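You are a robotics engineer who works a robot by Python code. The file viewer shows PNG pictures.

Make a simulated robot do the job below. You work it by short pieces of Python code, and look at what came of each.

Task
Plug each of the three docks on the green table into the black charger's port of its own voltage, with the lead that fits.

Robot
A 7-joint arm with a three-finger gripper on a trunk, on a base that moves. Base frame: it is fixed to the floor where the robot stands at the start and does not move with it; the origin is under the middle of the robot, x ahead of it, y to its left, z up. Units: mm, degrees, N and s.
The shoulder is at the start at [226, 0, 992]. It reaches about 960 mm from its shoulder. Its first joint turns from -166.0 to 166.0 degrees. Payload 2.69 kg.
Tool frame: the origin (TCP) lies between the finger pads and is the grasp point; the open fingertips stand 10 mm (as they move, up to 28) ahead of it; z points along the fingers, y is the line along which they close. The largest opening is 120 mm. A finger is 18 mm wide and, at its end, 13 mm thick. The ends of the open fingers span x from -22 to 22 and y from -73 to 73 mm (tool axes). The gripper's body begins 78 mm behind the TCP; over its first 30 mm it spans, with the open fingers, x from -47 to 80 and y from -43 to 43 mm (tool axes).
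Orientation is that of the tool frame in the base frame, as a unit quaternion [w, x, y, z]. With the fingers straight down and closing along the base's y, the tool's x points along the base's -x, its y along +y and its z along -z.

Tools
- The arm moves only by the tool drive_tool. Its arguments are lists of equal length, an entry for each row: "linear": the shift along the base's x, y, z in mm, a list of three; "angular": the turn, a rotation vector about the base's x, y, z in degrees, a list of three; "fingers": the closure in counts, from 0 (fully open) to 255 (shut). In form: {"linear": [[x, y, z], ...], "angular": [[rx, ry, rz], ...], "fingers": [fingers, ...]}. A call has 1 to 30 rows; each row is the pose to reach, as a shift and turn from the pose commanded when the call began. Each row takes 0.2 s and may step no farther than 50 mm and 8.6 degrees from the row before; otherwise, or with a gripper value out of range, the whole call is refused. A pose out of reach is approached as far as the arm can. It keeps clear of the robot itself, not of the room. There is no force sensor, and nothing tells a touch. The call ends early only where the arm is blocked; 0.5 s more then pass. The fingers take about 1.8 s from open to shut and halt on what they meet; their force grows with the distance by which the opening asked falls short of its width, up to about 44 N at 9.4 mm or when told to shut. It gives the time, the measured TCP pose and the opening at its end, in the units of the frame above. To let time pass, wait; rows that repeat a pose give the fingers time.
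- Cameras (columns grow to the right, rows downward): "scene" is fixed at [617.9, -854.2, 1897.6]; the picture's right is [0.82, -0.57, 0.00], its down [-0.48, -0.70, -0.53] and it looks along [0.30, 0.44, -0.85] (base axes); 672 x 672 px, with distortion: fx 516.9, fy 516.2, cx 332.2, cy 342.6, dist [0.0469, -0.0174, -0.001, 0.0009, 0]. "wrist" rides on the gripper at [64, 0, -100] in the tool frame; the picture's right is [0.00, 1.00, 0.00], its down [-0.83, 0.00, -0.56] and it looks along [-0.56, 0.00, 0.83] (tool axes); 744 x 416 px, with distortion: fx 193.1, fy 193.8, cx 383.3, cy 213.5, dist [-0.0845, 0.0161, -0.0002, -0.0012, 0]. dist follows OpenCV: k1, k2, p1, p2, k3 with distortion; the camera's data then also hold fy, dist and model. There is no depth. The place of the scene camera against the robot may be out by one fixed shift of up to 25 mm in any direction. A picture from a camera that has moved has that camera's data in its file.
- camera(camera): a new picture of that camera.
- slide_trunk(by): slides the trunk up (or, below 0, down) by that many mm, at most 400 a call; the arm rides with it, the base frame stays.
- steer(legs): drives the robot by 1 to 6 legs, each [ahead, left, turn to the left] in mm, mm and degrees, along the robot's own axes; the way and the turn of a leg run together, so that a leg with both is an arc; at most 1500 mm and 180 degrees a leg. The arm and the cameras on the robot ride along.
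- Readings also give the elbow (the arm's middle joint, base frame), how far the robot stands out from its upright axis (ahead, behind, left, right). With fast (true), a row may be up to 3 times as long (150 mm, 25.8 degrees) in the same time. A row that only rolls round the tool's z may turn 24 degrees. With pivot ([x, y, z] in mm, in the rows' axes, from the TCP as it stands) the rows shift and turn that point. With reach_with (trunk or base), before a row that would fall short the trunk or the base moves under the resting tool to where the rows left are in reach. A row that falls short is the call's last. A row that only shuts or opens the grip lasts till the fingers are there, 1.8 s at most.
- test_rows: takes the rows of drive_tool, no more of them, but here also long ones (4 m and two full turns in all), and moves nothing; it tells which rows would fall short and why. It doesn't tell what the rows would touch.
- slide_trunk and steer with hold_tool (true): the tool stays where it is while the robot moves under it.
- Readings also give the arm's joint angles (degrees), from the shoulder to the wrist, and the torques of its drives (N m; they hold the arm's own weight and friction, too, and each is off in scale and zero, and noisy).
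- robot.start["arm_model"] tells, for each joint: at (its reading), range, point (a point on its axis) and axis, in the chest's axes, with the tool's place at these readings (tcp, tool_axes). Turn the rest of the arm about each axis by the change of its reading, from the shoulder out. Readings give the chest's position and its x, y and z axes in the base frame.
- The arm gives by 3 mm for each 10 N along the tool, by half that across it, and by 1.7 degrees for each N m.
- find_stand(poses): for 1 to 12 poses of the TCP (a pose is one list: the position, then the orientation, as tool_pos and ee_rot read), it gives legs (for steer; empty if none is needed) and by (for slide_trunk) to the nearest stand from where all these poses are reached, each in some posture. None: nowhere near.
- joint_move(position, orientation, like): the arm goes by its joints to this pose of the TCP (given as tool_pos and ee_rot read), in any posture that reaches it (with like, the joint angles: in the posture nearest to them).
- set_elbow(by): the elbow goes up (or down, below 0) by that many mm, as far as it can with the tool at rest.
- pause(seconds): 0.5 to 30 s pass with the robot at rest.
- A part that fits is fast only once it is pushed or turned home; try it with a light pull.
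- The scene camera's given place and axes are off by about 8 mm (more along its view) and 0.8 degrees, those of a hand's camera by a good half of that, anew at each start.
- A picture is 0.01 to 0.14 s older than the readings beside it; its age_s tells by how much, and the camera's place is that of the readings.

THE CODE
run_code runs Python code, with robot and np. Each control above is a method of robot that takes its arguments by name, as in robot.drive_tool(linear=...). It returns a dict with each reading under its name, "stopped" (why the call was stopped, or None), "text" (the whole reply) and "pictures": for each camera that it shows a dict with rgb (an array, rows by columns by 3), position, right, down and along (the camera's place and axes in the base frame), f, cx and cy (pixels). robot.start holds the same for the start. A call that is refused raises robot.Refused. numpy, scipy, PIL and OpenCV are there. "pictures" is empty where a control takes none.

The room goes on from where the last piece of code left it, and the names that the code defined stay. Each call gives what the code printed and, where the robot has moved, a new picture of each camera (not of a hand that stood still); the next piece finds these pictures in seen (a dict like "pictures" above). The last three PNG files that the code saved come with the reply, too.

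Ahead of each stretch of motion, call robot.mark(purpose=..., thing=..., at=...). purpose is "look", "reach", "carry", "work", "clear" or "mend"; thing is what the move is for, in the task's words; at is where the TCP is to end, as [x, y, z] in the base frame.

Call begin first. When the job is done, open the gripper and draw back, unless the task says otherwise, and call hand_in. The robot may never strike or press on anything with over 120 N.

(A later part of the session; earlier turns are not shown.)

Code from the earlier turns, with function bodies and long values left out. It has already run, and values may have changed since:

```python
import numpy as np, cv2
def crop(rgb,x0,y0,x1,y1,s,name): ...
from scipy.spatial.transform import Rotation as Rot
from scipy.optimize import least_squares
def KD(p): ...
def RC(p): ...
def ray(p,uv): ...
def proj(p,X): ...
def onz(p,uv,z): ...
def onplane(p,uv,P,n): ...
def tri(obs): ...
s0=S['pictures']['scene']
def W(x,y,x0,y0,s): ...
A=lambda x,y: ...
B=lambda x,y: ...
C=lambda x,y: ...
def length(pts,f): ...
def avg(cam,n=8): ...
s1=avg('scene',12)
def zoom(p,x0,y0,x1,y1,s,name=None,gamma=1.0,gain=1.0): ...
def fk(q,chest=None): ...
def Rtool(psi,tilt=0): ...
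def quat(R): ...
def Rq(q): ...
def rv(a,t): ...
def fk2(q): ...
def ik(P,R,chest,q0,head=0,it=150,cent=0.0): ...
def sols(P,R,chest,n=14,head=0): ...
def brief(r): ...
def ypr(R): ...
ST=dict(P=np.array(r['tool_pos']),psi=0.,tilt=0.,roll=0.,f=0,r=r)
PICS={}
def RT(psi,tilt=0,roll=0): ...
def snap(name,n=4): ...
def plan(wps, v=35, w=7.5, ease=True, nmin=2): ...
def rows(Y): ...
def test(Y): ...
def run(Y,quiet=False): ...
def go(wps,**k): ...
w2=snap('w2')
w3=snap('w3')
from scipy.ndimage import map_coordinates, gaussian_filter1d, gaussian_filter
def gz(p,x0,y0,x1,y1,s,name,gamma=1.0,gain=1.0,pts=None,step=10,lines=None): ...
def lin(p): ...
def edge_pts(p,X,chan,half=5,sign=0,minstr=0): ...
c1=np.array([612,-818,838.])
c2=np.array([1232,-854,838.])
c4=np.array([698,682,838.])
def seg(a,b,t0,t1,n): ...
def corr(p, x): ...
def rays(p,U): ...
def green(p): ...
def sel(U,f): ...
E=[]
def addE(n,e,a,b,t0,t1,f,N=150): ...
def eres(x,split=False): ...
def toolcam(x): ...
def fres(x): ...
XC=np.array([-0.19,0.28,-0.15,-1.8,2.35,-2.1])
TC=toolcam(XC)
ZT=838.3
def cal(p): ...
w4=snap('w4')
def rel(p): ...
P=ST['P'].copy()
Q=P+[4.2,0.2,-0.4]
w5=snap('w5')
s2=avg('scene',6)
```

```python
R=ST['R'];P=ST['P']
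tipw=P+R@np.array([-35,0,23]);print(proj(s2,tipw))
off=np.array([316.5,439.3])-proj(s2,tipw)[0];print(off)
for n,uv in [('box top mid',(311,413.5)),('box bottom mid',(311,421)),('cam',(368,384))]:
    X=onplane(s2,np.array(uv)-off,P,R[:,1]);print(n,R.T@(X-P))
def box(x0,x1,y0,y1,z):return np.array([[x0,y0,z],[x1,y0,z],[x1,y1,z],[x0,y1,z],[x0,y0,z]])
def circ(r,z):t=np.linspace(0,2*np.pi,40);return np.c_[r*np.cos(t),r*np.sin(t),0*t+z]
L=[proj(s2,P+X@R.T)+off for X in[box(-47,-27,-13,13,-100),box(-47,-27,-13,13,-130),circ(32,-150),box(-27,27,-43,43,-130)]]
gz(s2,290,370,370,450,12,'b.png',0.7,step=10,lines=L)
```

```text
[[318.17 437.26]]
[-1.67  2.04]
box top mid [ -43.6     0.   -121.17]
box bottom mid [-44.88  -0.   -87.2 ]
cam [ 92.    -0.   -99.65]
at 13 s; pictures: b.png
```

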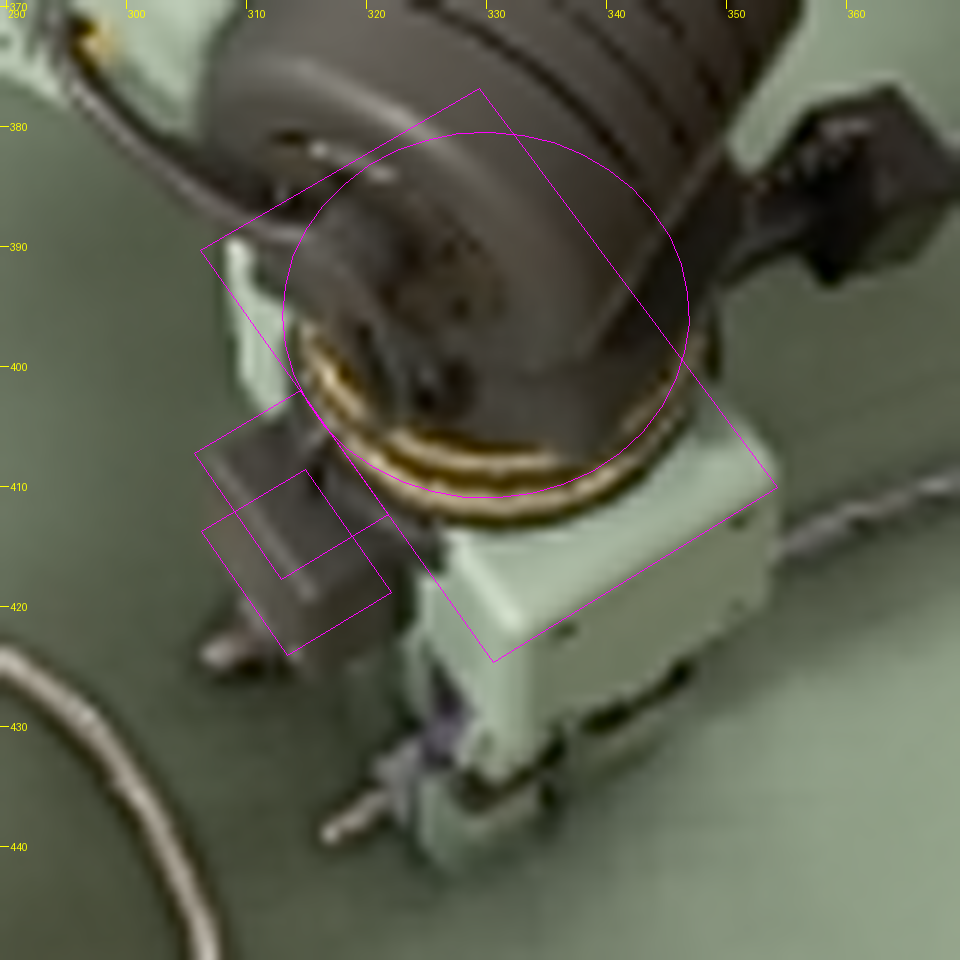

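```python
robot.mark(purpose='carry',thing='grey lead, thin plug to the pink 9 V dock',at=[1070,-572,892])
Y=plan([[866,-503,895,-176,0,0,240],[890,-570,905,-128,0,0,240],[970,-605,905,-60,0,0,240],[1070,-572,892,-3.3,0,0,240]]);print(len(Y));test(Y)
r=run(Y)
w6=snap('w6')
gz(w6,300,160,460,310,6,'a.png',0.7,1.1,step=10);print(rel(w6))
```

```text
25
every row is in reach
t 18.6 pos [1069.9, -573.2, 891.1] ypr [-3.32  0.34  0.12] open 12.6 stop None
  q [-36.1, 109.6, 91.0, 85.4, -109.3, -90.5, -45.8] tau [0.56, 18.67, -10.7, -2.75, -0.05, -0.12, 0.0] chest [414.8, -494.9, 989.4]
  err [-0.1 -1.2 -0.9]
(array([ 65.86,  -2.6 , -99.2 ]), array([ 0.03, -1.2 ,  0.9 ]))
at 19 s; pictures: scene, wrist, a.png
```

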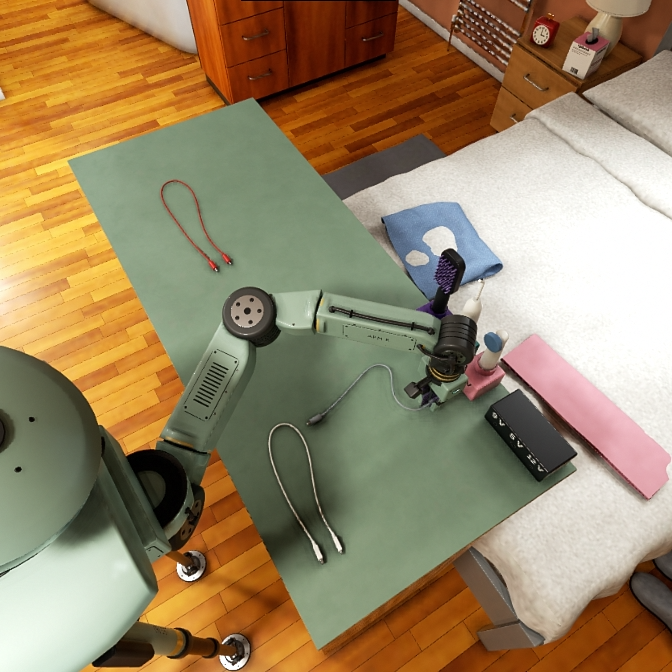

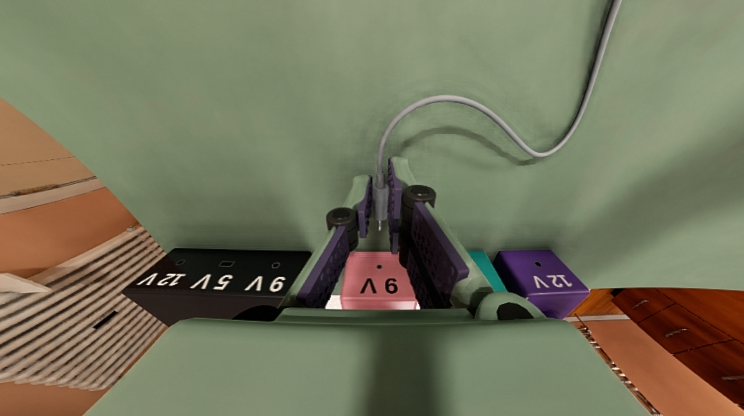

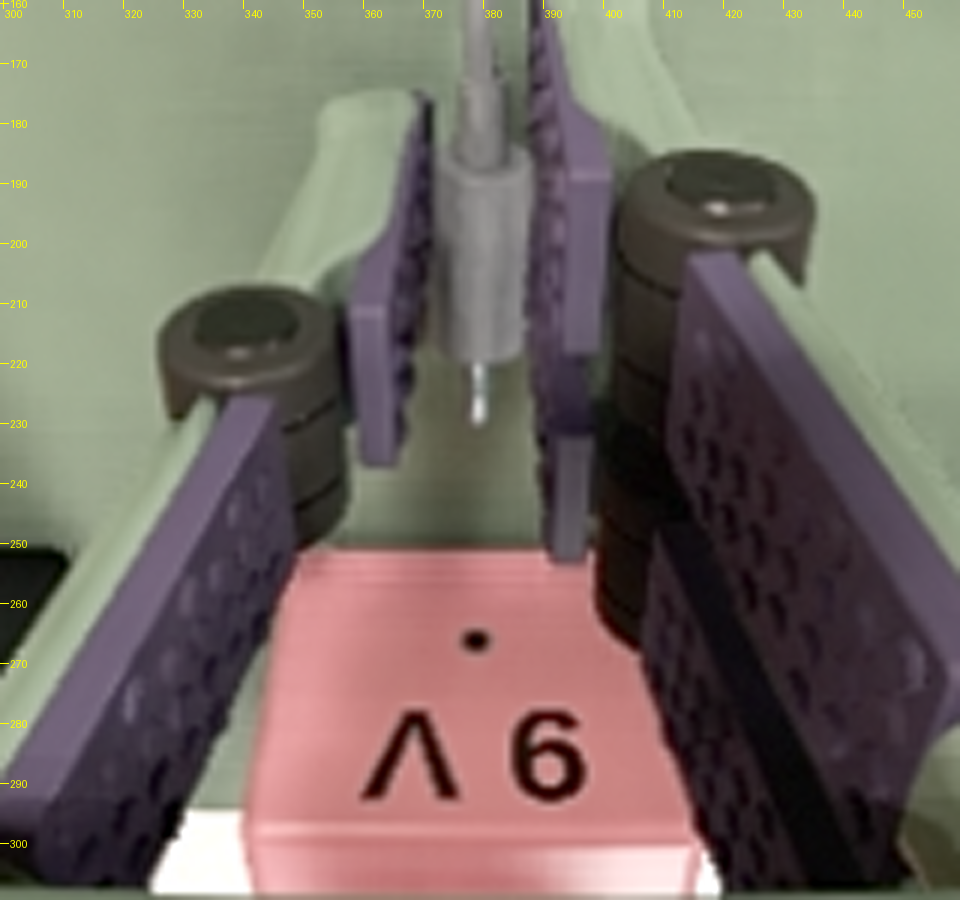

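```python
def blob(p,uv,rad=5,sign=-1,ch=None):
    a=np.asarray(p['rgb'],float).mean(2) if ch is None else ch
    u,v=uv
    for it in range(4):
        x0,y0=int(round(u)),int(round(v));yy,xx=np.mgrid[y0-rad-1:y0+rad+2,x0-rad-1:x0+rad+2];s=a[yy,xx];rr=np.hypot(xx-u,yy-v)
        bg=np.median(s[(rr>rad-1)&(rr<rad+1)]);w=np.clip(sign*(s-bg),0,None)*(rr<rad);w=np.clip(w-0.15*w.max(),0,None)
        u=(w*xx).sum()/w.sum();v=(w*yy).sum()/w.sum()
    return np.array([u,v])
def hedge(p,cols,v0,ch,half=4):
    out=[];s=np.arange(-half,half,.05)
    for c in cols:
        pr=map_coordinates(ch,[v0+s,c+0*s],order=1);g=np.abs(gaussian_filter1d(pr,12,order=1,mode='nearest'));out.append([c,v0+s[np.argmax(g)]])
    return np.array(out)
def lum(p): return np.asarray(p['rgb'],float).mean(2)
def face(c,U):
    X=np.array([onz(c,u,ZT) for u in U]);k=np.polyfit(X[:,1],X[:,0],1);n=np.array([1,-k[0],0]);n/=np.linalg.norm(n);return X.mean(0),n,np.degrees(np.arctan2(n[1],n[0]))
c=cal(w6);print(c['position'])
U=hedge(w6,range(353,388,2),251,green(w6));Pf,nf,an=face(c,U);print('pink face',U[:,1].mean(),Pf,an)
uv=blob(w6,(378.7,266));print(uv,onplane(c,uv,Pf,nf))
U=hedge(w6,range(180,305,4),249.5,lum(w6));Pc,nc,an=face(c,U);print('charger face',Pc,an)
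gz(w6,165,243,305,293,10,'a.png',0.5,1.2,step=5)
for uv in[(180.5,262.7),(227,263.7),(276,265)]:print(onplane(c,uv,Pc,nc))
U=hedge(w6,range(505,545,2),250.5,green(w6));Pp,npp,an=face(c,U);print('purple face',Pp,an)
uv=blob(w6,(538,264));print(uv,onplane(c,uv,Pp,npp))
gz(w6,480,243,590,320,8,'b.png',0.6,1.1,step=5)
gz(w6,360,175,400,275,10,'c.png',0.8,1.1,step=5)
```

```text
[1006.02 -568.56  993.32]
pink face 251.27777777777777 [1161.58 -590.07  838.3 ] -3.0067531358654627
[378.82 266.37] [1162.11 -579.9   859.93]
charger face [1152.59 -740.01  838.3 ] -3.331558726941288
[1149.23 -797.79  861.18]
[1152.43 -742.87  860.39]
[1155.63 -687.76  860.18]
purple face [1172.34 -408.08  838.3 ] -3.165243953176544
[537.67 263.76] [1172.51 -405.06  859.76]
at 19 s; pictures: a.png, b.png, c.png
```

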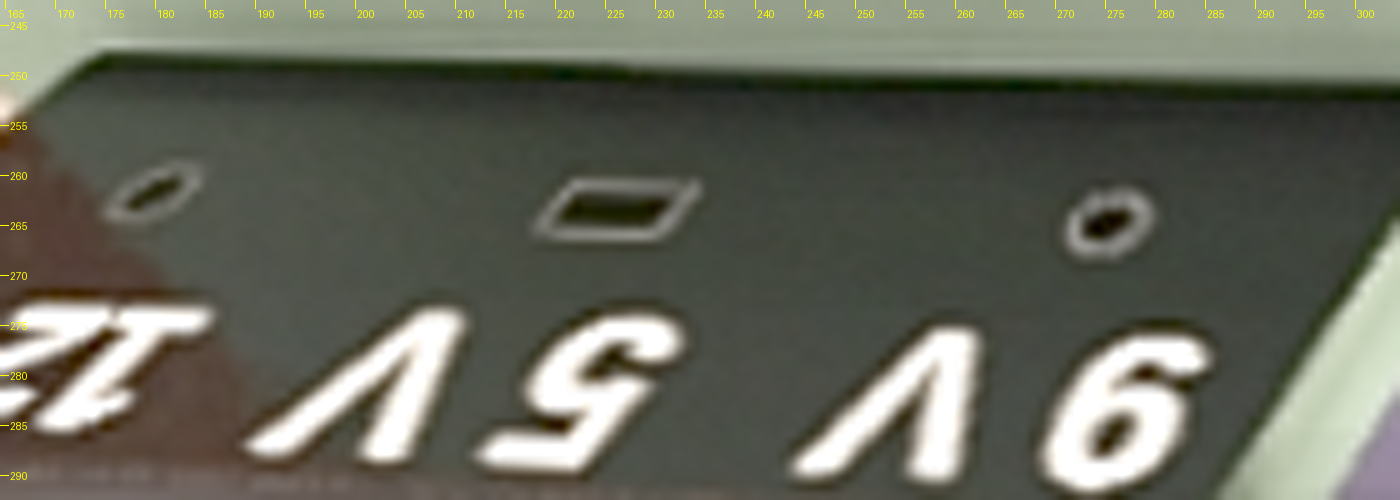

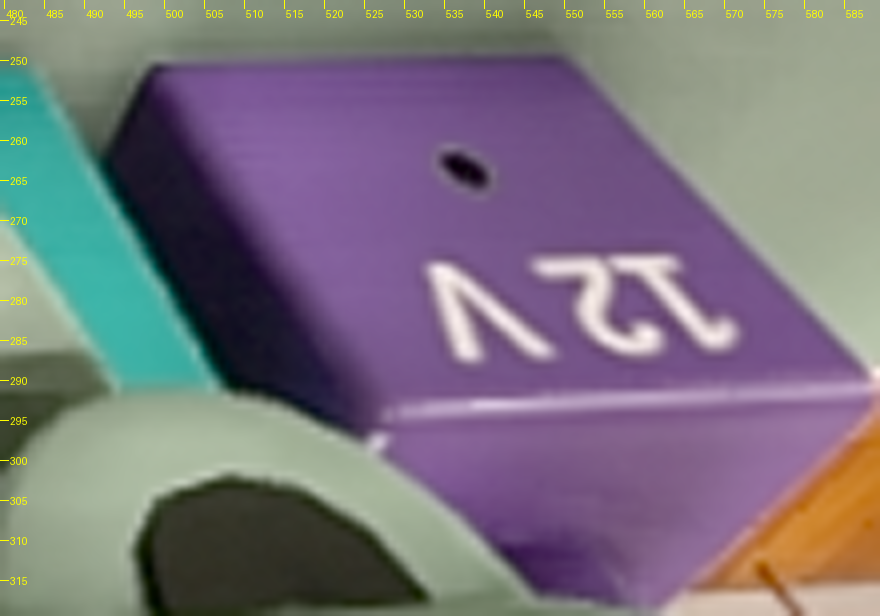

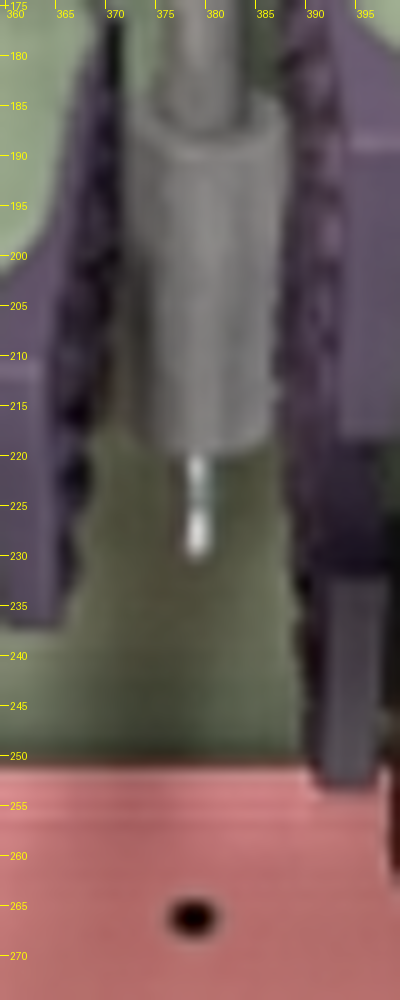

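```python
TG=np.array([64.35,-0.45,-99.4]);BB=np.array([-1.65,-0.45,0]);TT=np.array([63.0,1.35,-101.5])
Rm=Rot.from_matrix([PICS[n]['tR'].T@RC(PICS[n]) for n in PICS]).mean().as_matrix()
RT_=Rm@Rot.from_rotvec(XC[:3],degrees=True).as_matrix()
TC=dict(w3);TC['right'],TC['down'],TC['along']=RT_.T;TC['position']=TT
def pose(p):
    R=Rot.from_matrix([p['tR'],RC(p)@Rm.T]).mean().as_matrix()
    return (p['tp']+(p['position']-R@TG-BB))/2,R
def cal(p):
    P,R=pose(p);q=dict(p);q['right'],q['down'],q['along']=(R@RT_).T;q['position']=P+R@TT;return q
for n in ['w4','w5','w6']:print(n,pose(PICS[n])[0],ypr(pose(PICS[n])[1]))
c=cal(w6)
U=hedge(w6,range(353,388,2),251,green(w6));Pf,nf,an=face(c,U);SP=onplane(c,blob(w6,(378.7,266)),Pf,nf);print(SP,an)
for uv,z in[((379.8,189.0),17),((379.2,219.8),17),((379.2,230.2),22)]:print(onz(TC,uv,z))
def target(Sk,psi,tip,gap,tilt=0):
    R=RT(psi,tilt);d=np.array([np.cos(np.radians(psi)),np.sin(np.radians(psi)),0]);return Sk-gap*d-R@np.array(tip)
tipB=[-36,-0.3,23.0]
Q=target(SP,-3.0,tipB,5);print(Q)
```

```text
w4 [ 858.25 -496.47  869.02] [178.87  -0.05   0.01]
w5 [ 862.6  -495.12  867.3 ] [178.83  -0.    -0.03]
w6 [1070.2  -573.33  891.61] [-3.37  0.27  0.15]
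[1162.83 -579.77  859.86] -2.934853003997299
[ 3.18  0.03 17.  ]
[-22.66  -0.4   17.  ]
[-36.75  -0.49  22.  ]
[1121.9  -577.32  882.86]
at 19 s; pictures: none, as the robot has not moved
```

```python
tipB=[-36.4,-0.45,23.0]
Q=target(SP,-2.4,tipB,5)+[0,0.6,0.3];print(Q)
robot.mark(purpose='carry',thing='grey lead, thin plug to the pink 9 V dock',at=Q.tolist())
r=go([[*Q,-2.4,0,0,240]],v=14)
w7=snap('w7');print(pose(w7)[0],ypr(pose(w7)[1]))
gz(w7,355,180,405,255,13,'a.png',0.8,1.1,step=5)
s3=avg('scene',5);gz(s3,430,310,520,420,8,'b.png',0.7)
```

```text
[1121.49 -576.99  883.16]
t 20.0 pos [1120.9, -578.0, 882.7] ypr [-2.41 -0.11 -0.  ] open 12.6 stop None
  q [-28.6, 107.3, 93.8, 71.1, -107.7, -92.2, -39.8] tau [0.9, 20.94, -9.51, -1.91, 0.09, 0.07, -0.05] chest [413.7, -495.1, 989.4]
  err [-0.59 -1.01 -0.46]
[1121.38 -577.45  883.13] [-2.44 -0.12  0.01]
at 20 s; pictures: scene, wrist, a.png, b.png
```

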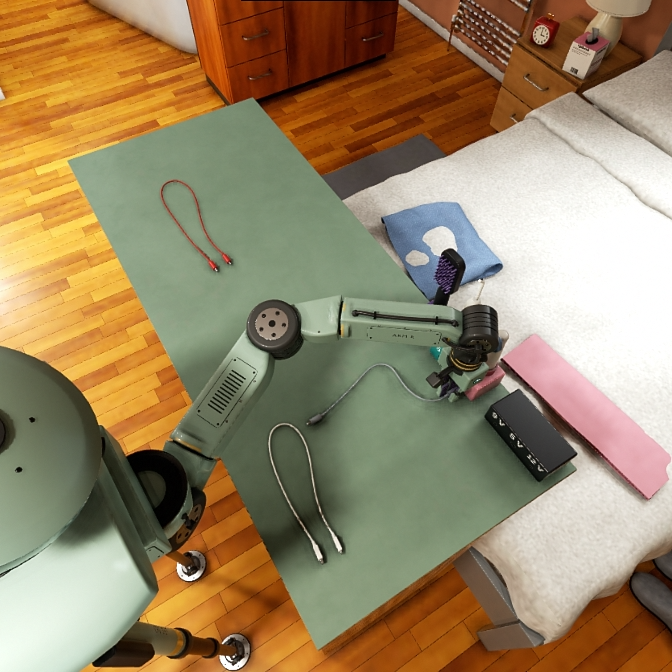

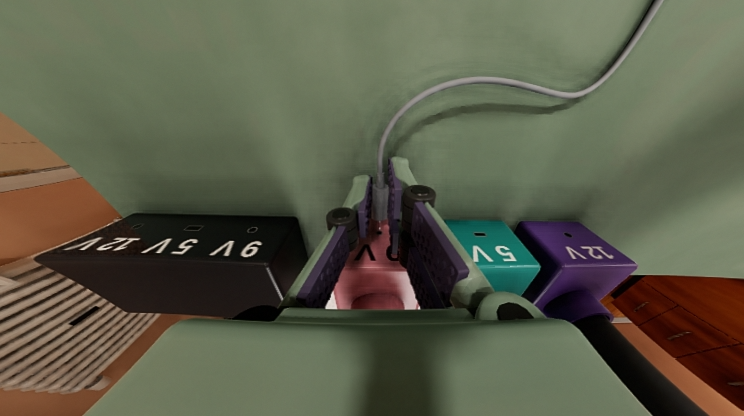

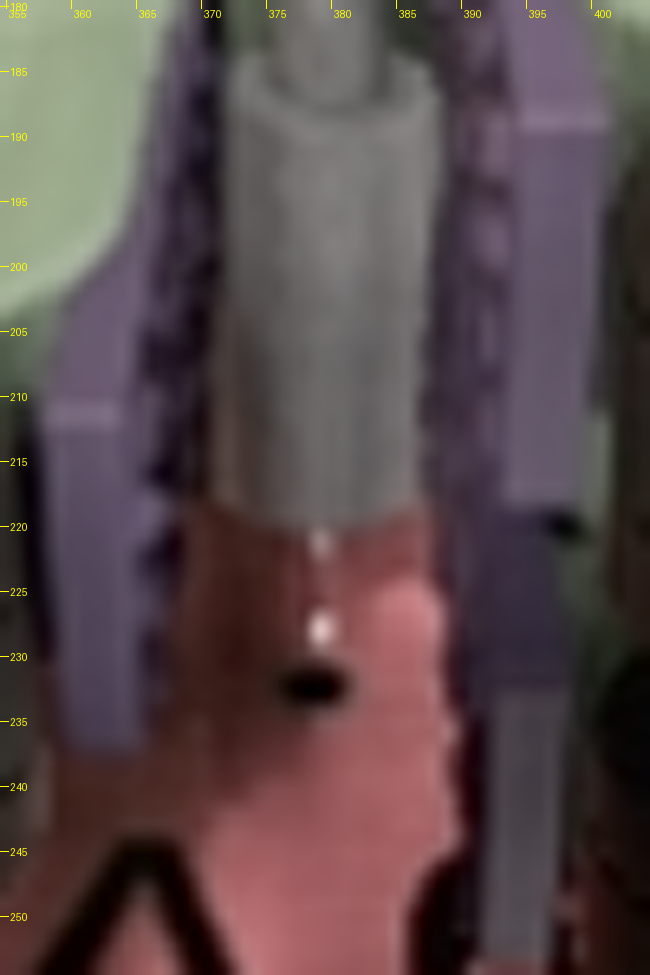

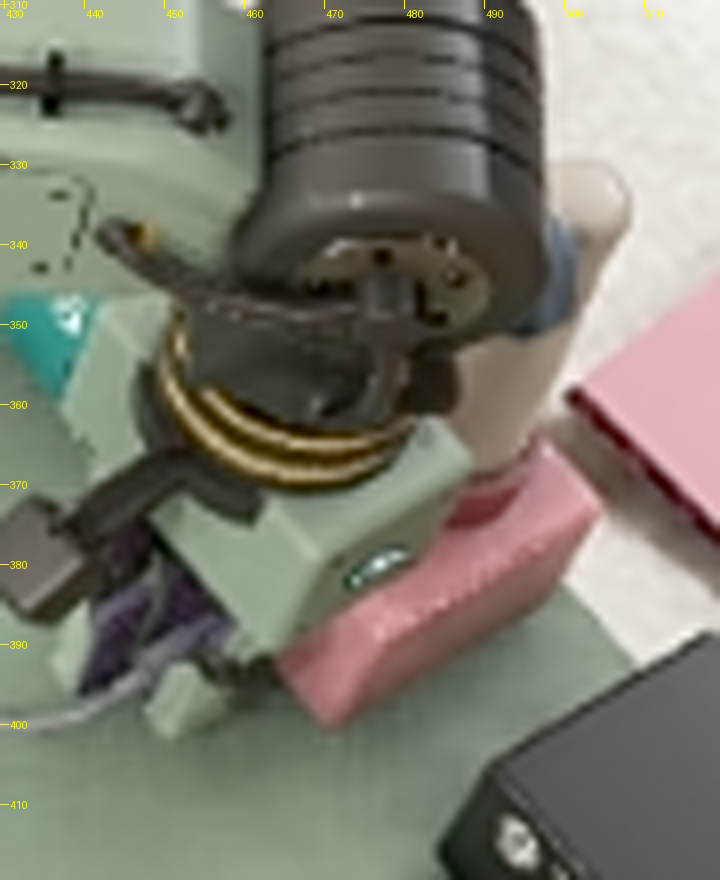

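```python
c7=cal(w7);P7,R7=pose(w7)
uv=blob(w7,(378.5,232.4),rad=4);print(uv)
X=onplane(c7,uv,Pf,nf);print('plane',X,R7.T@(X-P7))
X,e=tri([(cal(w6),blob(w6,(378.7,266))),(c7,uv)]);print('tri',X,e,R7.T@(X-P7))
print('height known',R7.T@(onz(c7,uv,860.0)-P7))
U=hedge(w7,range(135,295,4),215,lum(w7));Pc7,nc7,an=face(c7,U);print('charger face',Pc7,an)
U=hedge(w6,range(180,305,4),249.5,lum(w6));Pc,nc,an=face(cal(w6),U);print('charger face w6',Pc,an,(Pc7-Pc)@nc)
U=hedge(w7,range(450,500,2),220.5,lum(w7)*0+w7['rgb'][...,0]);Pt,nt,an=face(c7,U);print('teal face',Pt,an)
uvt=blob(w7,(479.5,234.5),rad=8);STl=onplane(c7,uvt,Pt,nt);print(uvt,STl)
gz(w7,440,212,640,282,7,'a.png',0.7,1.1,step=10)
gz(w7,110,205,310,265,7,'b.png',0.5,1.2,step=10)
```

```text
[377.13 232.13]
plane [1162.74 -581.5   857.7 ] [-41.56  -2.29  25.34]
tri [1156.92 -580.2   864.87] [array([-0.9,  0. ]), array([1.1, 0. ])] [-35.66  -1.24  18.19]
height known [-39.66  -2.23  23.05]
charger face [1152.35 -742.22  838.3 ] -3.3112884813023244
charger face w6 [1153.53 -739.63  838.3 ] -3.260060857711074 -1.022571085972952
teal face [1167.08 -489.47  838.3 ] -2.445799228019191
[479.35 233.92] [1166.93 -493.17  859.31]
at 20 s; pictures: a.png, b.png
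```

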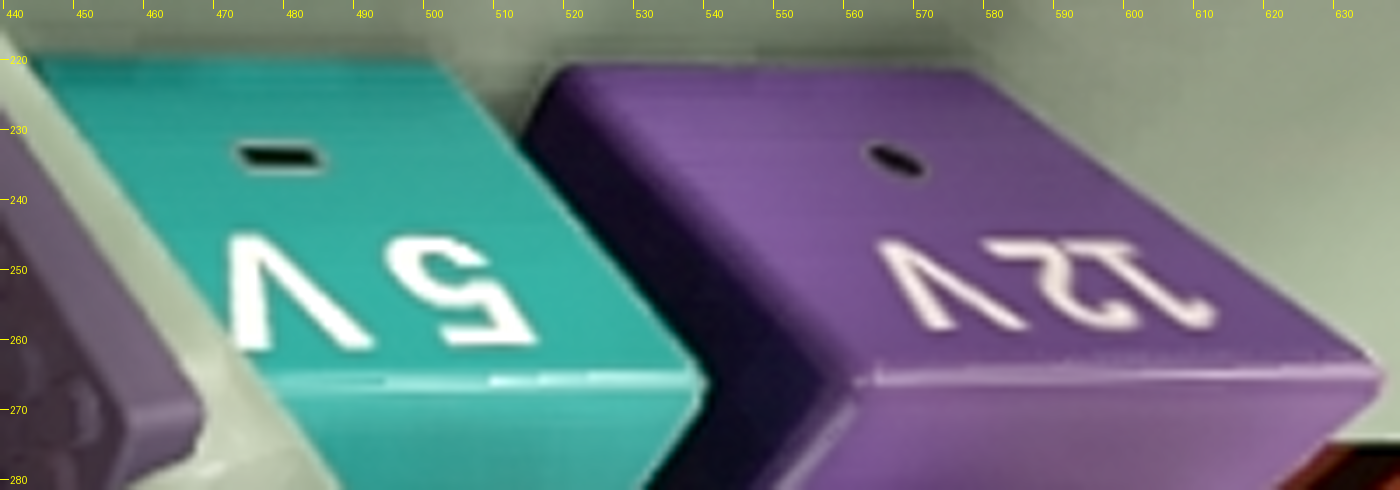

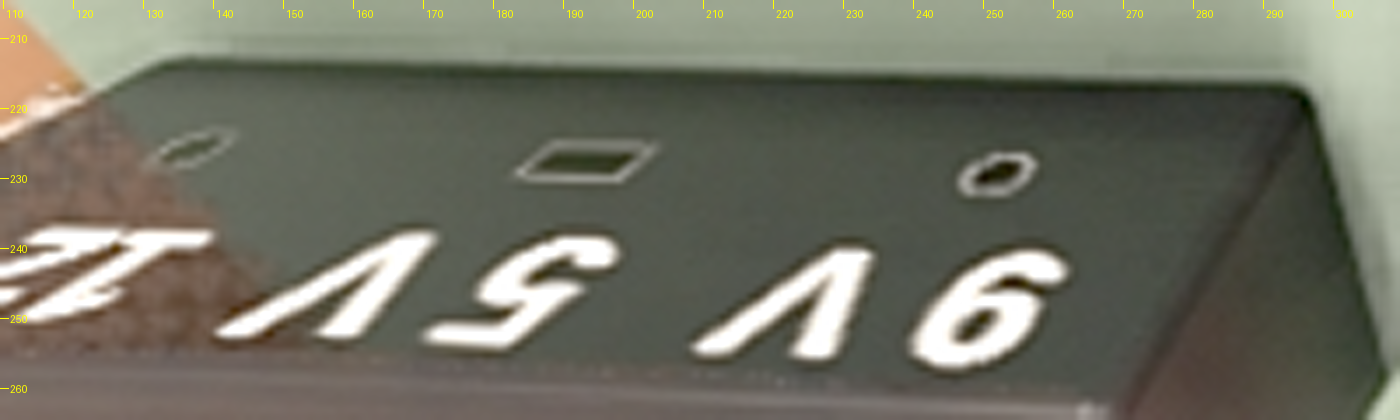

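```python
OBS=[]  # (pic, name, uv)
def add(pic,**k):
    for n,uv in k.items(): OBS.append((pic,n,np.array(uv,float)))
Z=lambda x,y:W(x,y,540,195,7);add('w2',c12=Z(177,549),c5=Z(378,400),c9=Z(615,220))
Z=lambda x,y:W(x,y,165,243,10);add('w6',c12=Z(154,192),c5=Z(617,210),c9=Z(1109,223))
add('w6',pink=(378.82,266.37),pur=W(464,169,480,243,8))
Z=lambda x,y:W(x,y,110,205,7);add('w7',c12=Z(191,148),c5=Z(586,162),c9=Z(997,174))
Z=lambda x,y:W(x,y,440,212,7);add('w7',pur=Z(895,160),teal=Z(279,157),pink=(378.5,232.4))
E=[e for e in E]
E[5]=(E[5][0],0,E[5][2][(E[5][2][:,0]<220)])
addE('w4',0,c1,c4,0.01,.7,lambda U:((U[:,0]>60)&(U[:,0]<165)))
addE('w4',1,c1,c2,0.01,.6,lambda U:(U[:,0]>590)&(U[:,0]<720),80)
addE('w5',1,c1,c2,0.01,.6,lambda U:(U[:,0]>590)&(U[:,0]<720),80)
addE('w6',1,c1,c2,0.3,.95,lambda U:(U[:,0]>25)&(U[:,0]<130),80)
addE('w7',1,c1,c2,0.3,.95,lambda U:(U[:,0]>25)&(U[:,0]<105),80)
E=[e for e in E if len(e[2])>4]
def BA(verbose=True):
    global BAS
    pics=sorted({o[0] for o in OBS}|{e[0] for e in E});names=sorted({o[1] for o in OBS})
    base={n:pose(PICS[n]) for n in pics}
    def nrm(U): 
        K,D=KD(TC);q=cv2.undistortPointsIter(np.array(U,float).reshape(-1,1,2),K,D,None,None,(3,100,1e-10))[:,0];d=np.c_[q,np.ones(len(q))];return d/np.linalg.norm(d,axis=1)[:,None]
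    on=[nrm([o[2]])[0] for o in OBS];en=[nrm(e[2][::max(1,len(e[2])//8)]) for e in E]
    X=[]
    for n in names:
        ob=[(cal(PICS[o[0]]),o[2]) for o in OBS if o[1]==n];X.append(onz(*ob[0],860))
    def cams(x):
        Rk=RT_@Rot.from_rotvec(x[:3],degrees=True).as_matrix();t=TT+np.r_[x[3:5],0];out={}
        for i,n in enumerate(pics):
            d=x[9+6*i:15+6*i];R=Rot.from_rotvec(d[3:],degrees=True).as_matrix()@base[n][1];P=base[n][0]+d[:3];out[n]=(P+R@t,R@Rk,P,R)
        return out
    k0=9+6*len(pics)
    def res(x):
        C=cams(x);rr=[];Xs=x[k0:].reshape(-1,3)
        for o,d in zip(OBS,on):
            v=(Xs[names.index(o[1])]-C[o[0]][0])@C[o[0]][1];rr.append(np.cross(v/np.linalg.norm(v),d)*193/0.15)
        zt,cx,cy,a=x[5:9];a=np.radians(a)
        for e,d in zip(E,en):
            dd=np.array([[np.sin(a),np.cos(a),0],[np.cos(a),-np.sin(a),0]])[e[1]];nn=np.cross(np.array([cx,cy,zt])-C[e[0]][0],dd);nn/=np.linalg.norm(nn)
            rr.append((d@C[e[0]][1].T)@nn*193/0.3)
        rr+=[x[:3]/.2,x[3:5]/.7,(x[9:k0].reshape(-1,6)/[.4,.4,.4,.1,.1,.1]).ravel()]
        return np.concatenate(rr)
    f=least_squares(res,np.r_[0,0,0,0,0,838.3,614,-811.5,3.2,np.zeros(6*len(pics)),np.ravel(X)],loss='soft_l1',f_scale=1.5)
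    Xs=dict(zip(names,f.x[k0:].reshape(-1,3)));BAS=dict(X=Xs,C=cams(f.x),x=f.x)
    if verbose:
        print('mount',f.x[:5],'table',f.x[5:9],'rms',np.sqrt(np.mean(f.fun**2)))
        for n in names:print(n,Xs[n],round(Xs[n][2]-f.x[5],2))
        for i,n in enumerate(pics):print(n,f.x[9+6*i:15+6*i])
    return BAS
B_=BA();print(B_['C']['w7'][3].T@(B_['X']['pink']-B_['C']['w7'][2]), B_['C']['w5'][2][2]-B_['x'][5]-6)
```

```text
w4 0 19
w4 1 35
w5 1 25
w6 1 17
w7 1 11
mount [-0.07  0.04  0.02 -0.11 -0.39] table [ 839.13  616.24 -811.47    3.34] rms 1.7538884900985403
c12 [1146.36 -793.26  863.18] 24.05
c5 [1149.74 -739.39  863.39] 24.26
c9 [1152.91 -685.62  863.16] 24.02
pink [1159.25 -580.08  862.95] 23.82
pur [1170.22 -408.94  861.83] 22.69
teal [1217.33 -455.85  801.79] -37.35
w0 [ 0.04 -0.    0.03 -0.01 -0.02  0.01]
w1 [ 0.01  0.13  0.02  0.03  0.   -0.01]
w2 [-0.09 -0.29  0.52  0.   -0.02  0.02]
w3 [ 0.04  0.03 -0.13  0.02  0.03  0.02]
w4 [ 0.1   0.06 -0.45 -0.08 -0.03 -0.05]
w5 [ 0.    0.01 -0.03  0.02  0.05  0.02]
w6 [ 0.04 -0.26 -0.27 -0.02  0.05  0.  ]
w7 [-0.15  0.3   0.38 -0.03  0.01 -0.01]
[-38.16  -1.3   20.48] 22.130580385727512
at 20 s; pictures: none, as the robot has not moved
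```

```python
def camB(n):
    q=dict(PICS[n]);C=BAS['C'][n];q['position']=C[0];q['right'],q['down'],q['along']=C[1].T;return q
for o in OBS: print(o[0],o[1],(proj(camB(o[0]),BAS['X'][o[1]])[0]-o[2]).round(2))
zt,cx,cy,a=BAS['x'][5:9];a=np.radians(a)
for n,e,U in E:
    p=camB(n);d=np.array([[np.sin(a),np.cos(a),0],[np.cos(a),-np.sin(a),0]])[e];nn=np.cross(np.array([cx,cy,zt])-p['position'],d);nn/=np.linalg.norm(nn);rr=rays(p,U)@nn*193
    print(n,e,np.percentile(rr,[10,50,90]).round(2))
# charger bottom edge on the port plane
Xc=BAS['X'];d=Xc['c9']-Xc['c12'];nC=np.array([d[1],-d[0],0]);nC/=np.linalg.norm(nC);print(np.degrees(np.arctan2(nC[1],nC[0])))
for n,U in [('w6',hedge(w6,range(180,305,20),249.5,lum(w6))),('w7',hedge(w7,range(140,295,25),215,lum(w7))),('w2',[W(340,298,540,195,7),W(500,168,540,195,7),W(140,465,540,195,7)])]:
    print(n,np.array([onplane(camB(n),u,Xc['c5'],nC)[2] for u in U]))
print('top',[onplane(camB(n),u,Xc['c5'],nC)[2] for n,u in [('w7',W(700,378,110,205,7)),('w2',W(600,468,540,195,7))]])
print(tri([(camB('w2'),W(177,549,540,195,7)),(camB('w7'),W(191,148,110,205,7))]))
gz(w2,620,120,744,260,7,'a.png',0.5,1.1)
```

```text
w2 c12 [0.04 0.06]
w2 c5 [-0.04 -0.04]
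w2 c9 [0.03 0.14]
w6 c12 [ 0.09 -0.09]
w6 c5 [ 0.04 -0.  ]
w6 c9 [-0.01  0.04]
w6 pink [-0.03 -0.  ]
w6 pur [-0.05 -0.04]
w7 c12 [-0.06  0.04]
w7 c5 [-0.06  0.02]
w7 c9 [ 0.05 -0.06]
w7 pur [0.05 0.03]
w7 teal [ 0. -0.]
w7 pink [0.03 0.  ]
w0 0 [-0.08 -0.01  0.07]
w1 0 [-0.04  0.    0.07]
w1 1 [-0.07  0.01  0.08]
w2 0 [-0.12  0.02  0.24]
w2 1 [-0.1  -0.03  0.06]
w3 0 [-0.14  0.05  0.12]
w3 1 [-0.19 -0.04  0.3 ]
w4 0 [-3.81 -0.53  0.28]
w4 1 [-0.11 -0.03  0.26]
w5 1 [-0.2  -0.05  0.17]
w6 1 [-0.07 -0.03  0.06]
w7 1 [-0.08  0.    0.03]
-3.482639101899632
w6 [842.26 842.47 842.03 842.34 842.08 841.68 841.91]
w7 [842.85 843.   842.87 842.66 842.62 842.75 842.28]
w2 [841.35 841.41 842.09]
top [np.float64(896.680393723803), np.float64(896.77907552434)]
(array([1146.35, -793.25,  863.1 ]), [array([0., 0.]), array([ 0., -0.])])
at 20 s; pictures: a.png
```

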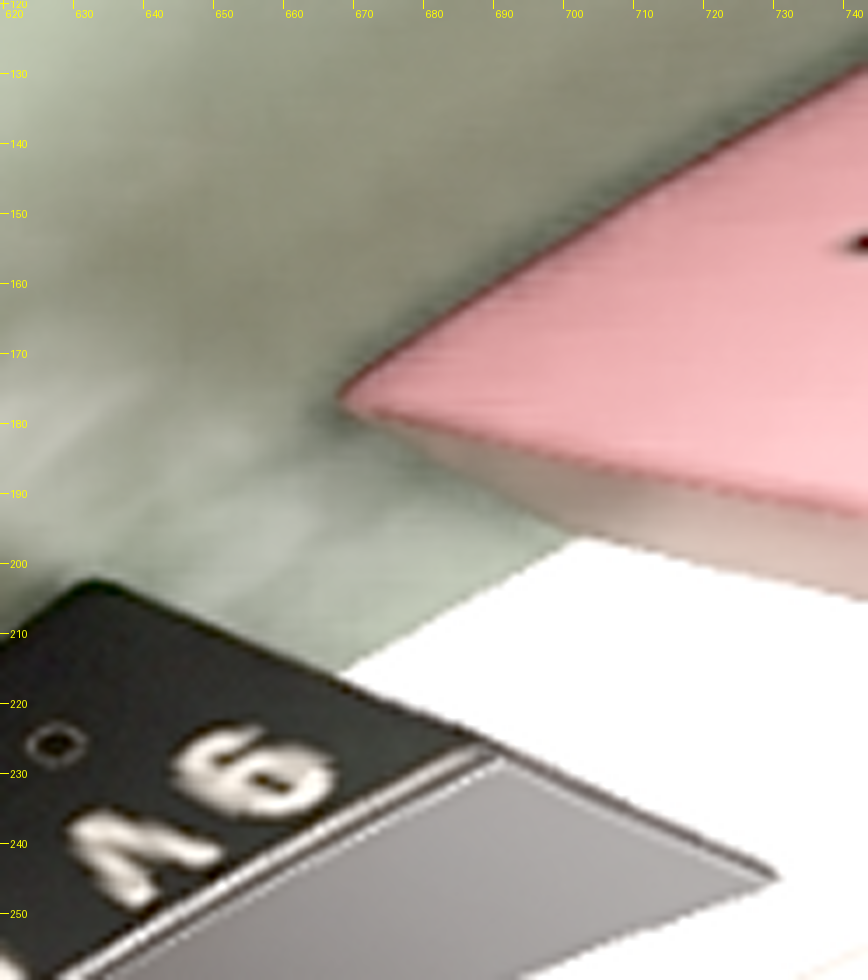

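```python
def fwd(psi): return np.array([np.cos(np.radians(psi)),np.sin(np.radians(psi)),0])
def lft(psi): return np.array([-np.sin(np.radians(psi)),np.cos(np.radians(psi)),0])
def hold(P,f=None): return [*P,ST['psi'],ST['tilt'],ST['roll'],ST['f'] if f is None else f]
E=[e for e in E if not(e[0]=='w4' and e[1]==0)]
P=ST['P'].copy();d=fwd(-3.3);Q=P+[0,0,1.9]-0.45*lft(-3.3)+0.5*d
robot.mark(purpose='work',thing='grey lead into the pink 9 V dock',at=(Q+16*d).tolist())
r=run([hold(Q),hold(Q+1*d),hold(Q+3*d),hold(Q+5.5*d)])
w8=snap('w8');print(pose(w8)[0],ypr(pose(w8)[1]))
gz(w8,355,180,405,255,13,'a.png',0.8,1.3,step=5)
```

```text
t 21.1 pos [1126.7, -577.2, 885.4] ypr [-2.18 -0.12  0.11] open 12.6 stop None
  q [-27.6, 107.2, 94.0, 69.2, -107.4, -92.7, -39.1] tau [2.22, 20.57, -9.87, -2.01, 0.23, 0.87, 0.1] chest [413.5, -495.0, 989.4]
  err [-0.75  0.58  0.34]
[1127.13 -577.26  885.5 ] [-2.31 -0.18  0.09]
at 21 s; pictures: scene, wrist, a.png
```

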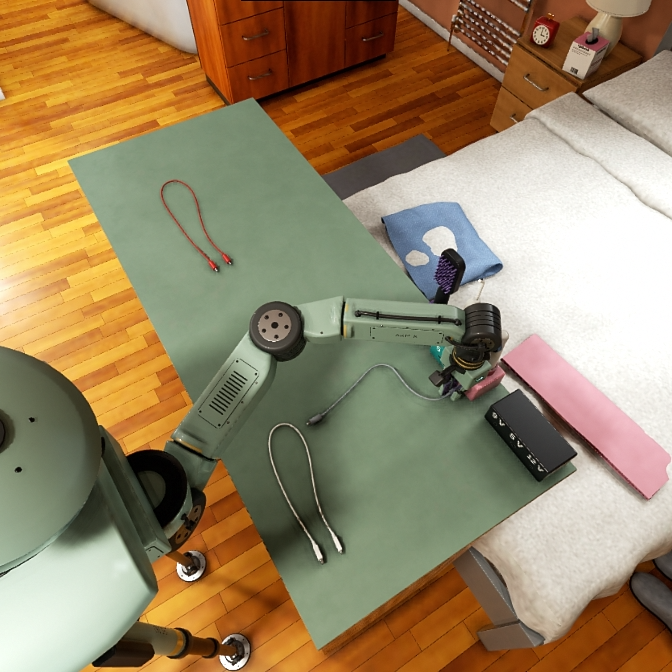

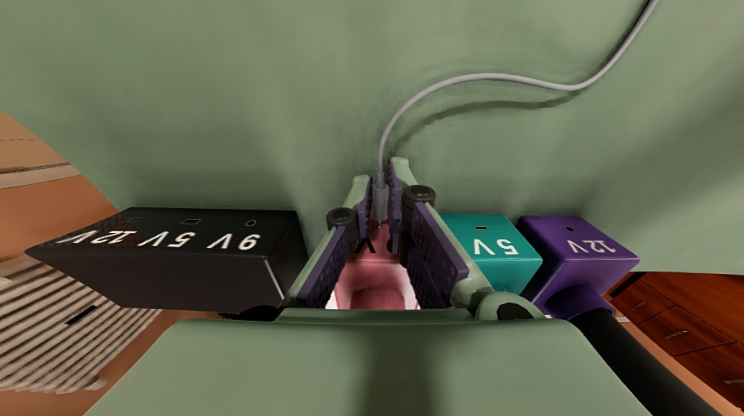

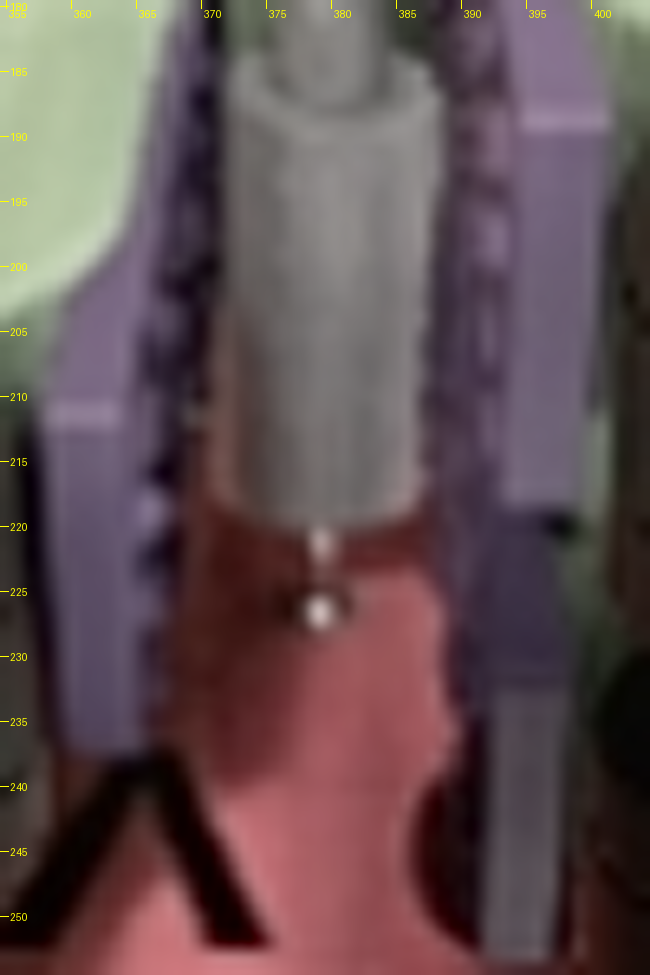

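```python
P=ST['P'].copy()
r=run([hold(P+k*d) for k in(2.5,5,7.5,9.5,10.8)])
w9=snap('w9');print(pose(w9)[0],ypr(pose(w9)[1]))
gz(w9,345,180,415,275,11,'a.png',0.7,1.3,step=5)
s4=avg('scene',5);gz(s4,430,310,520,420,8,'b.png',0.7)
```

```text
t 22.4 pos [1134.5, -578.8, 886.0] ypr [-2.29 -0.35  0.11] open 12.6 stop None
  q [-26.0, 107.0, 95.2, 66.2, -107.8, -92.7, -37.4] tau [1.35, 20.21, -8.9, -3.31, 1.01, 1.77, 0.06] chest [413.4, -495.6, 992.2]
  err [-3.73 -0.4   0.94]
[1135.09 -578.42  885.53] [-2.38 -0.4   0.12]
at 22 s; pictures: scene, wrist, a.png, b.png
```

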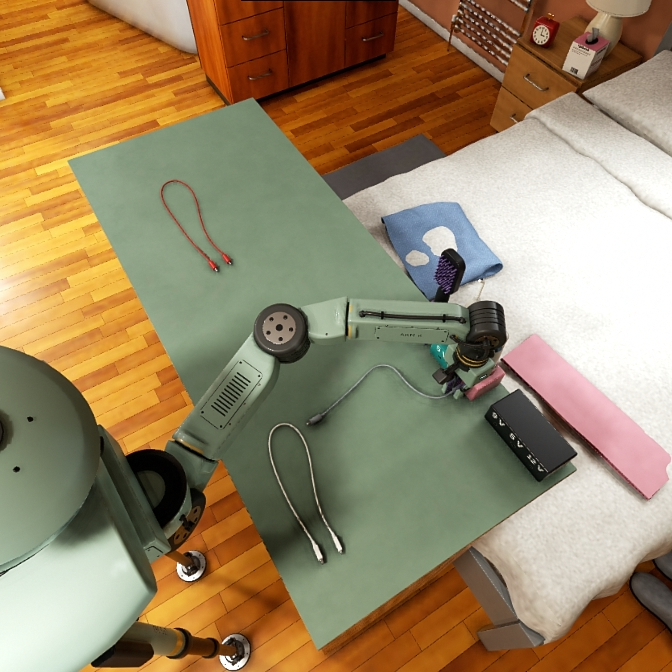

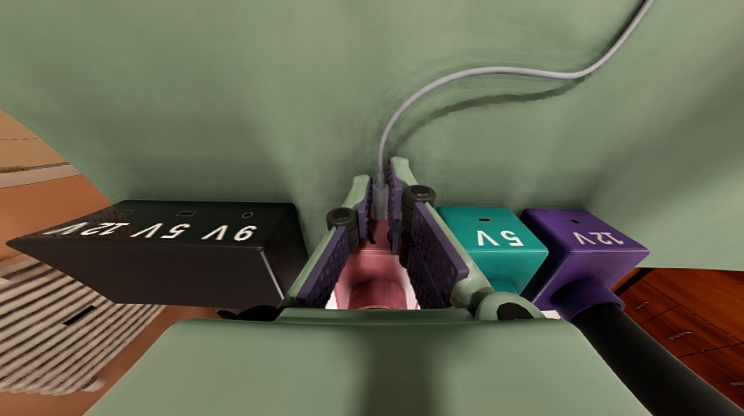

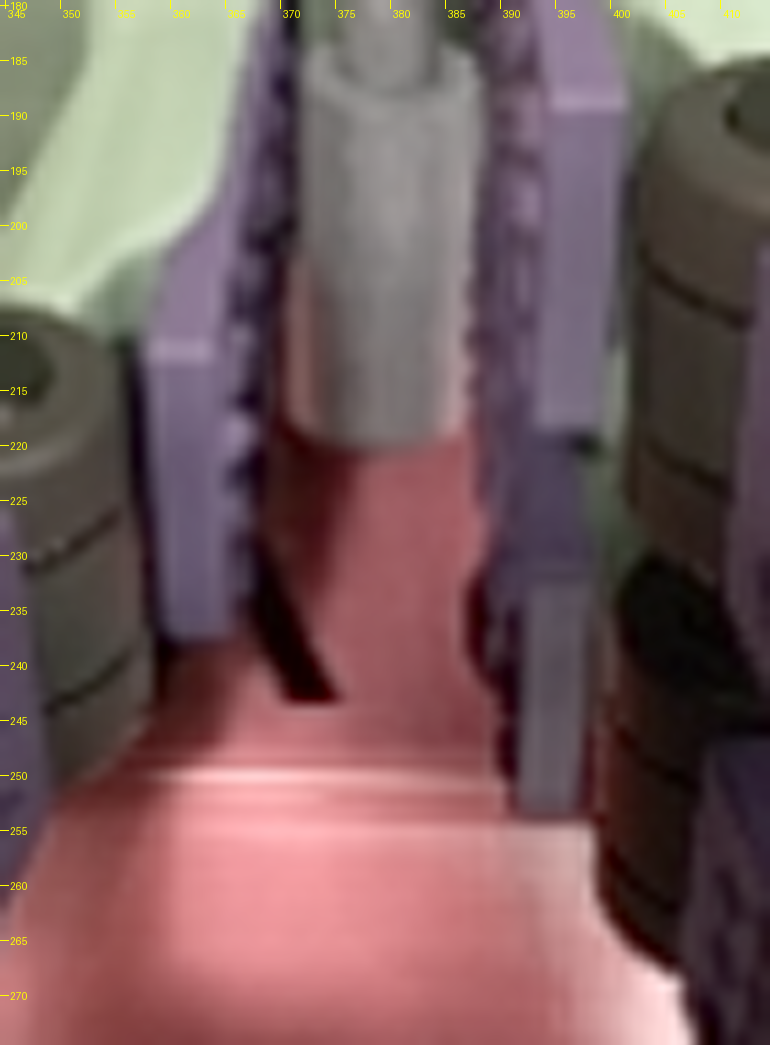

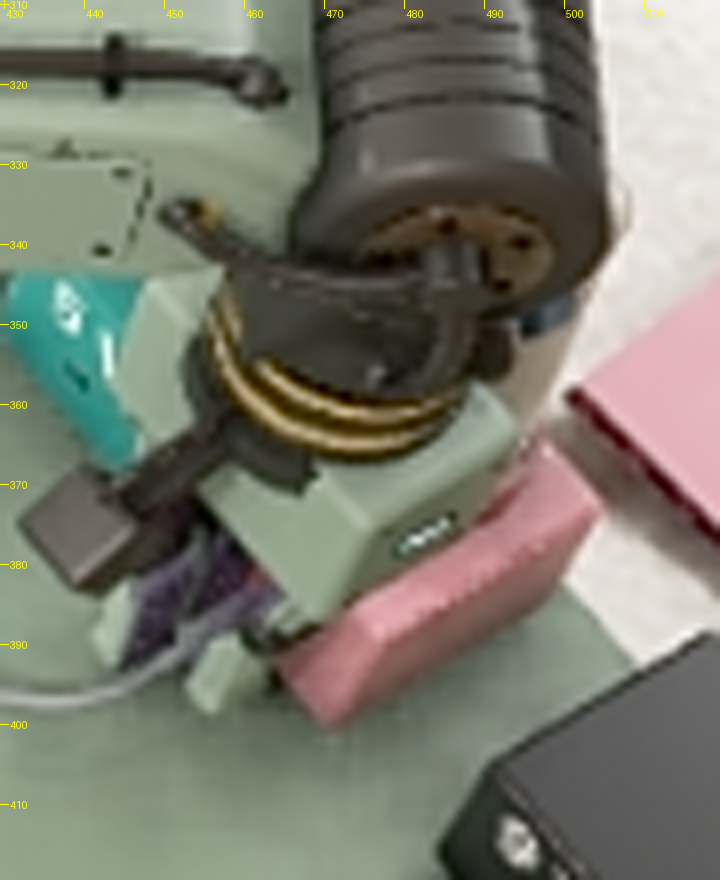

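```python
def autofeat(pic,names,rad=None):
    p=PICS[pic];c=cal(p);out={}
    for n in names:
        X=BAS['X'][n];uv=proj(c,X)[0]
        # rectify the face around the socket, then find its centre of symmetry
        g=np.arange(-11,11.01,.25);yy,zz=np.meshgrid(g,g);Q=X+yy[...,None]*lft(-3.3)+zz[...,None]*np.array([0,0,1.])
        U=proj(c,Q.reshape(-1,3));im=map_coordinates(lum(p),[U[:,1],U[:,0]],order=3).reshape(yy.shape)
        im=im-gaussian_filter(im,14,mode='nearest');wy=9 if n in('c5',) else 7 if n=='teal' else 5.5
        def cost(s):
            a=np.arange(-wy,wy+.01,.25);b=np.arange(-5.5,5.51,.25);A_,B2=np.meshgrid(a,b)
            v=map_coordinates(im,[(B2+s[1]+11)*4,(A_+s[0]+11)*4],order=1,mode='nearest');v=v-v.mean()
            return -(v*v[::-1,::-1]).sum()/np.sqrt((v*v).sum())
        from scipy.optimize import minimize
        s0_=min([(a,b) for a in np.arange(-2,2.1,.5) for b in np.arange(-2.5,2.6,.5)],key=cost)
        s=minimize(cost,s0_,method='Nelder-Mead',options=dict(xatol=.01,initial_simplex=np.array(s0_)+np.array([[0,0],[.3,0],[0,.3]]))).x
        out[n]=proj(c,X+s[0]*lft(-3.3)+[0,0,s[1]])[0]
    return out
BAS['X']['teal']=onz(camB('w7'),W(279,157,440,212,7),863.1)
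print(autofeat('w7',['c12','c5','c9','teal','pur']),[o for o in OBS if o[0]=='w7'])
for pic in['w8','w9']:
    add(pic,**autofeat(pic,['c5','c9','teal','pur']))
B_=BA()
def intool(pic,n): C=BAS['C'][pic];return C[3].T@(BAS['X'][n]-C[2])
for pic in['w7','w8','w9']:print(pic,intool(pic,'pink'))
```

```text
{'c12': array([136.76, 225.95]), 'c5': array([193.14, 227.57]), 'c9': array([251.99, 229.4 ]), 'teal': array([479.43, 233.91]), 'pur': array([567.58, 234.57])} [('w7', 'c12', array([136.86, 225.71])), ('w7', 'c5', array([193.29, 227.71])), ('w7', 'c9', array([252.  , 229.43])), ('w7', 'pur', array([567.43, 234.43])), ('w7', 'teal', array([479.43, 234.  ])), ('w7', 'pink', array([378.5, 232.4]))]
mount [-0.1   0.    0.03 -0.05 -0.21] table [ 838.98  616.25 -811.45    3.4 ] rms 0.9817688964482941
c12 [1146.33 -793.35  863.28] 24.3
c5 [1149.75 -739.48  863.46] 24.48
c9 [1153.09 -685.77  863.13] 24.15
pink [1159.36 -580.01  863.07] 24.09
pur [1170.42 -408.72  862.02] 23.04
teal [1164.27 -495.17  863.4 ] 24.42
w0 [ 0.04 -0.    0.04  0.01 -0.02 -0.02]
w1 [-0.03  0.09  0.02  0.02  0.01 -0.02]
w2 [-0.04 -0.26  0.45  0.   -0.04  0.02]
w3 [ 0.12  0.04 -0.3  -0.02 -0.   -0.01]
w4 [ 0.    0.03 -0.08  0.03  0.01  0.01]
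w5 [ 0.    0.02 -0.05  0.02  0.04  0.02]
w6 [ 0.01 -0.23 -0.13  0.01  0.04 -0.01]
w7 [-0.13  0.29  0.54  0.01 -0.   -0.01]
w8 [-0.16 -0.26 -0.17 -0.02  0.01 -0.01]
w9 [ 0.18  0.27 -0.13 -0.03  0.    0.02]
w7 [-38.24  -1.22  20.53]
w8 [-32.53  -1.2   22.16]
w9 [-24.3   -0.9   22.16]
at 22 s; pictures: none, as the robot has not moved
```

```python
P=ST['P'].copy()
r=run([hold(P+k*d) for k in(2,4)])
w10=snap('w10');print(pose(w10)[0],ypr(pose(w10)[1]))
add('w10',**autofeat('w10',['c5','c9','teal','pur']));BA(False);print(intool('w10','pink'))
gz(w10,345,180,415,275,11,'a.png',0.7,1.3,step=5)
s4=avg('scene',5);gz(s4,430,310,520,420,8,'b.png',0.7)
```

```text
t 23.0 pos [1137.7, -578.3, 884.7] ypr [-2.29 -0.69  0.22] open 12.6 stop None
  q [-25.3, 106.8, 95.3, 65.0, -107.7, -93.2, -36.9] tau [1.92, 21.48, -10.17, -5.3, 1.87, 3.69, 0.1] chest [412.9, -494.4, 992.2]
  err [-4.53  0.33 -0.36]
[1137.42 -578.02  885.12] [-2.34 -0.77  0.19]
[-22.74  -0.84  22.33]
at 23 s; pictures: scene, wrist, a.png, b.png
```

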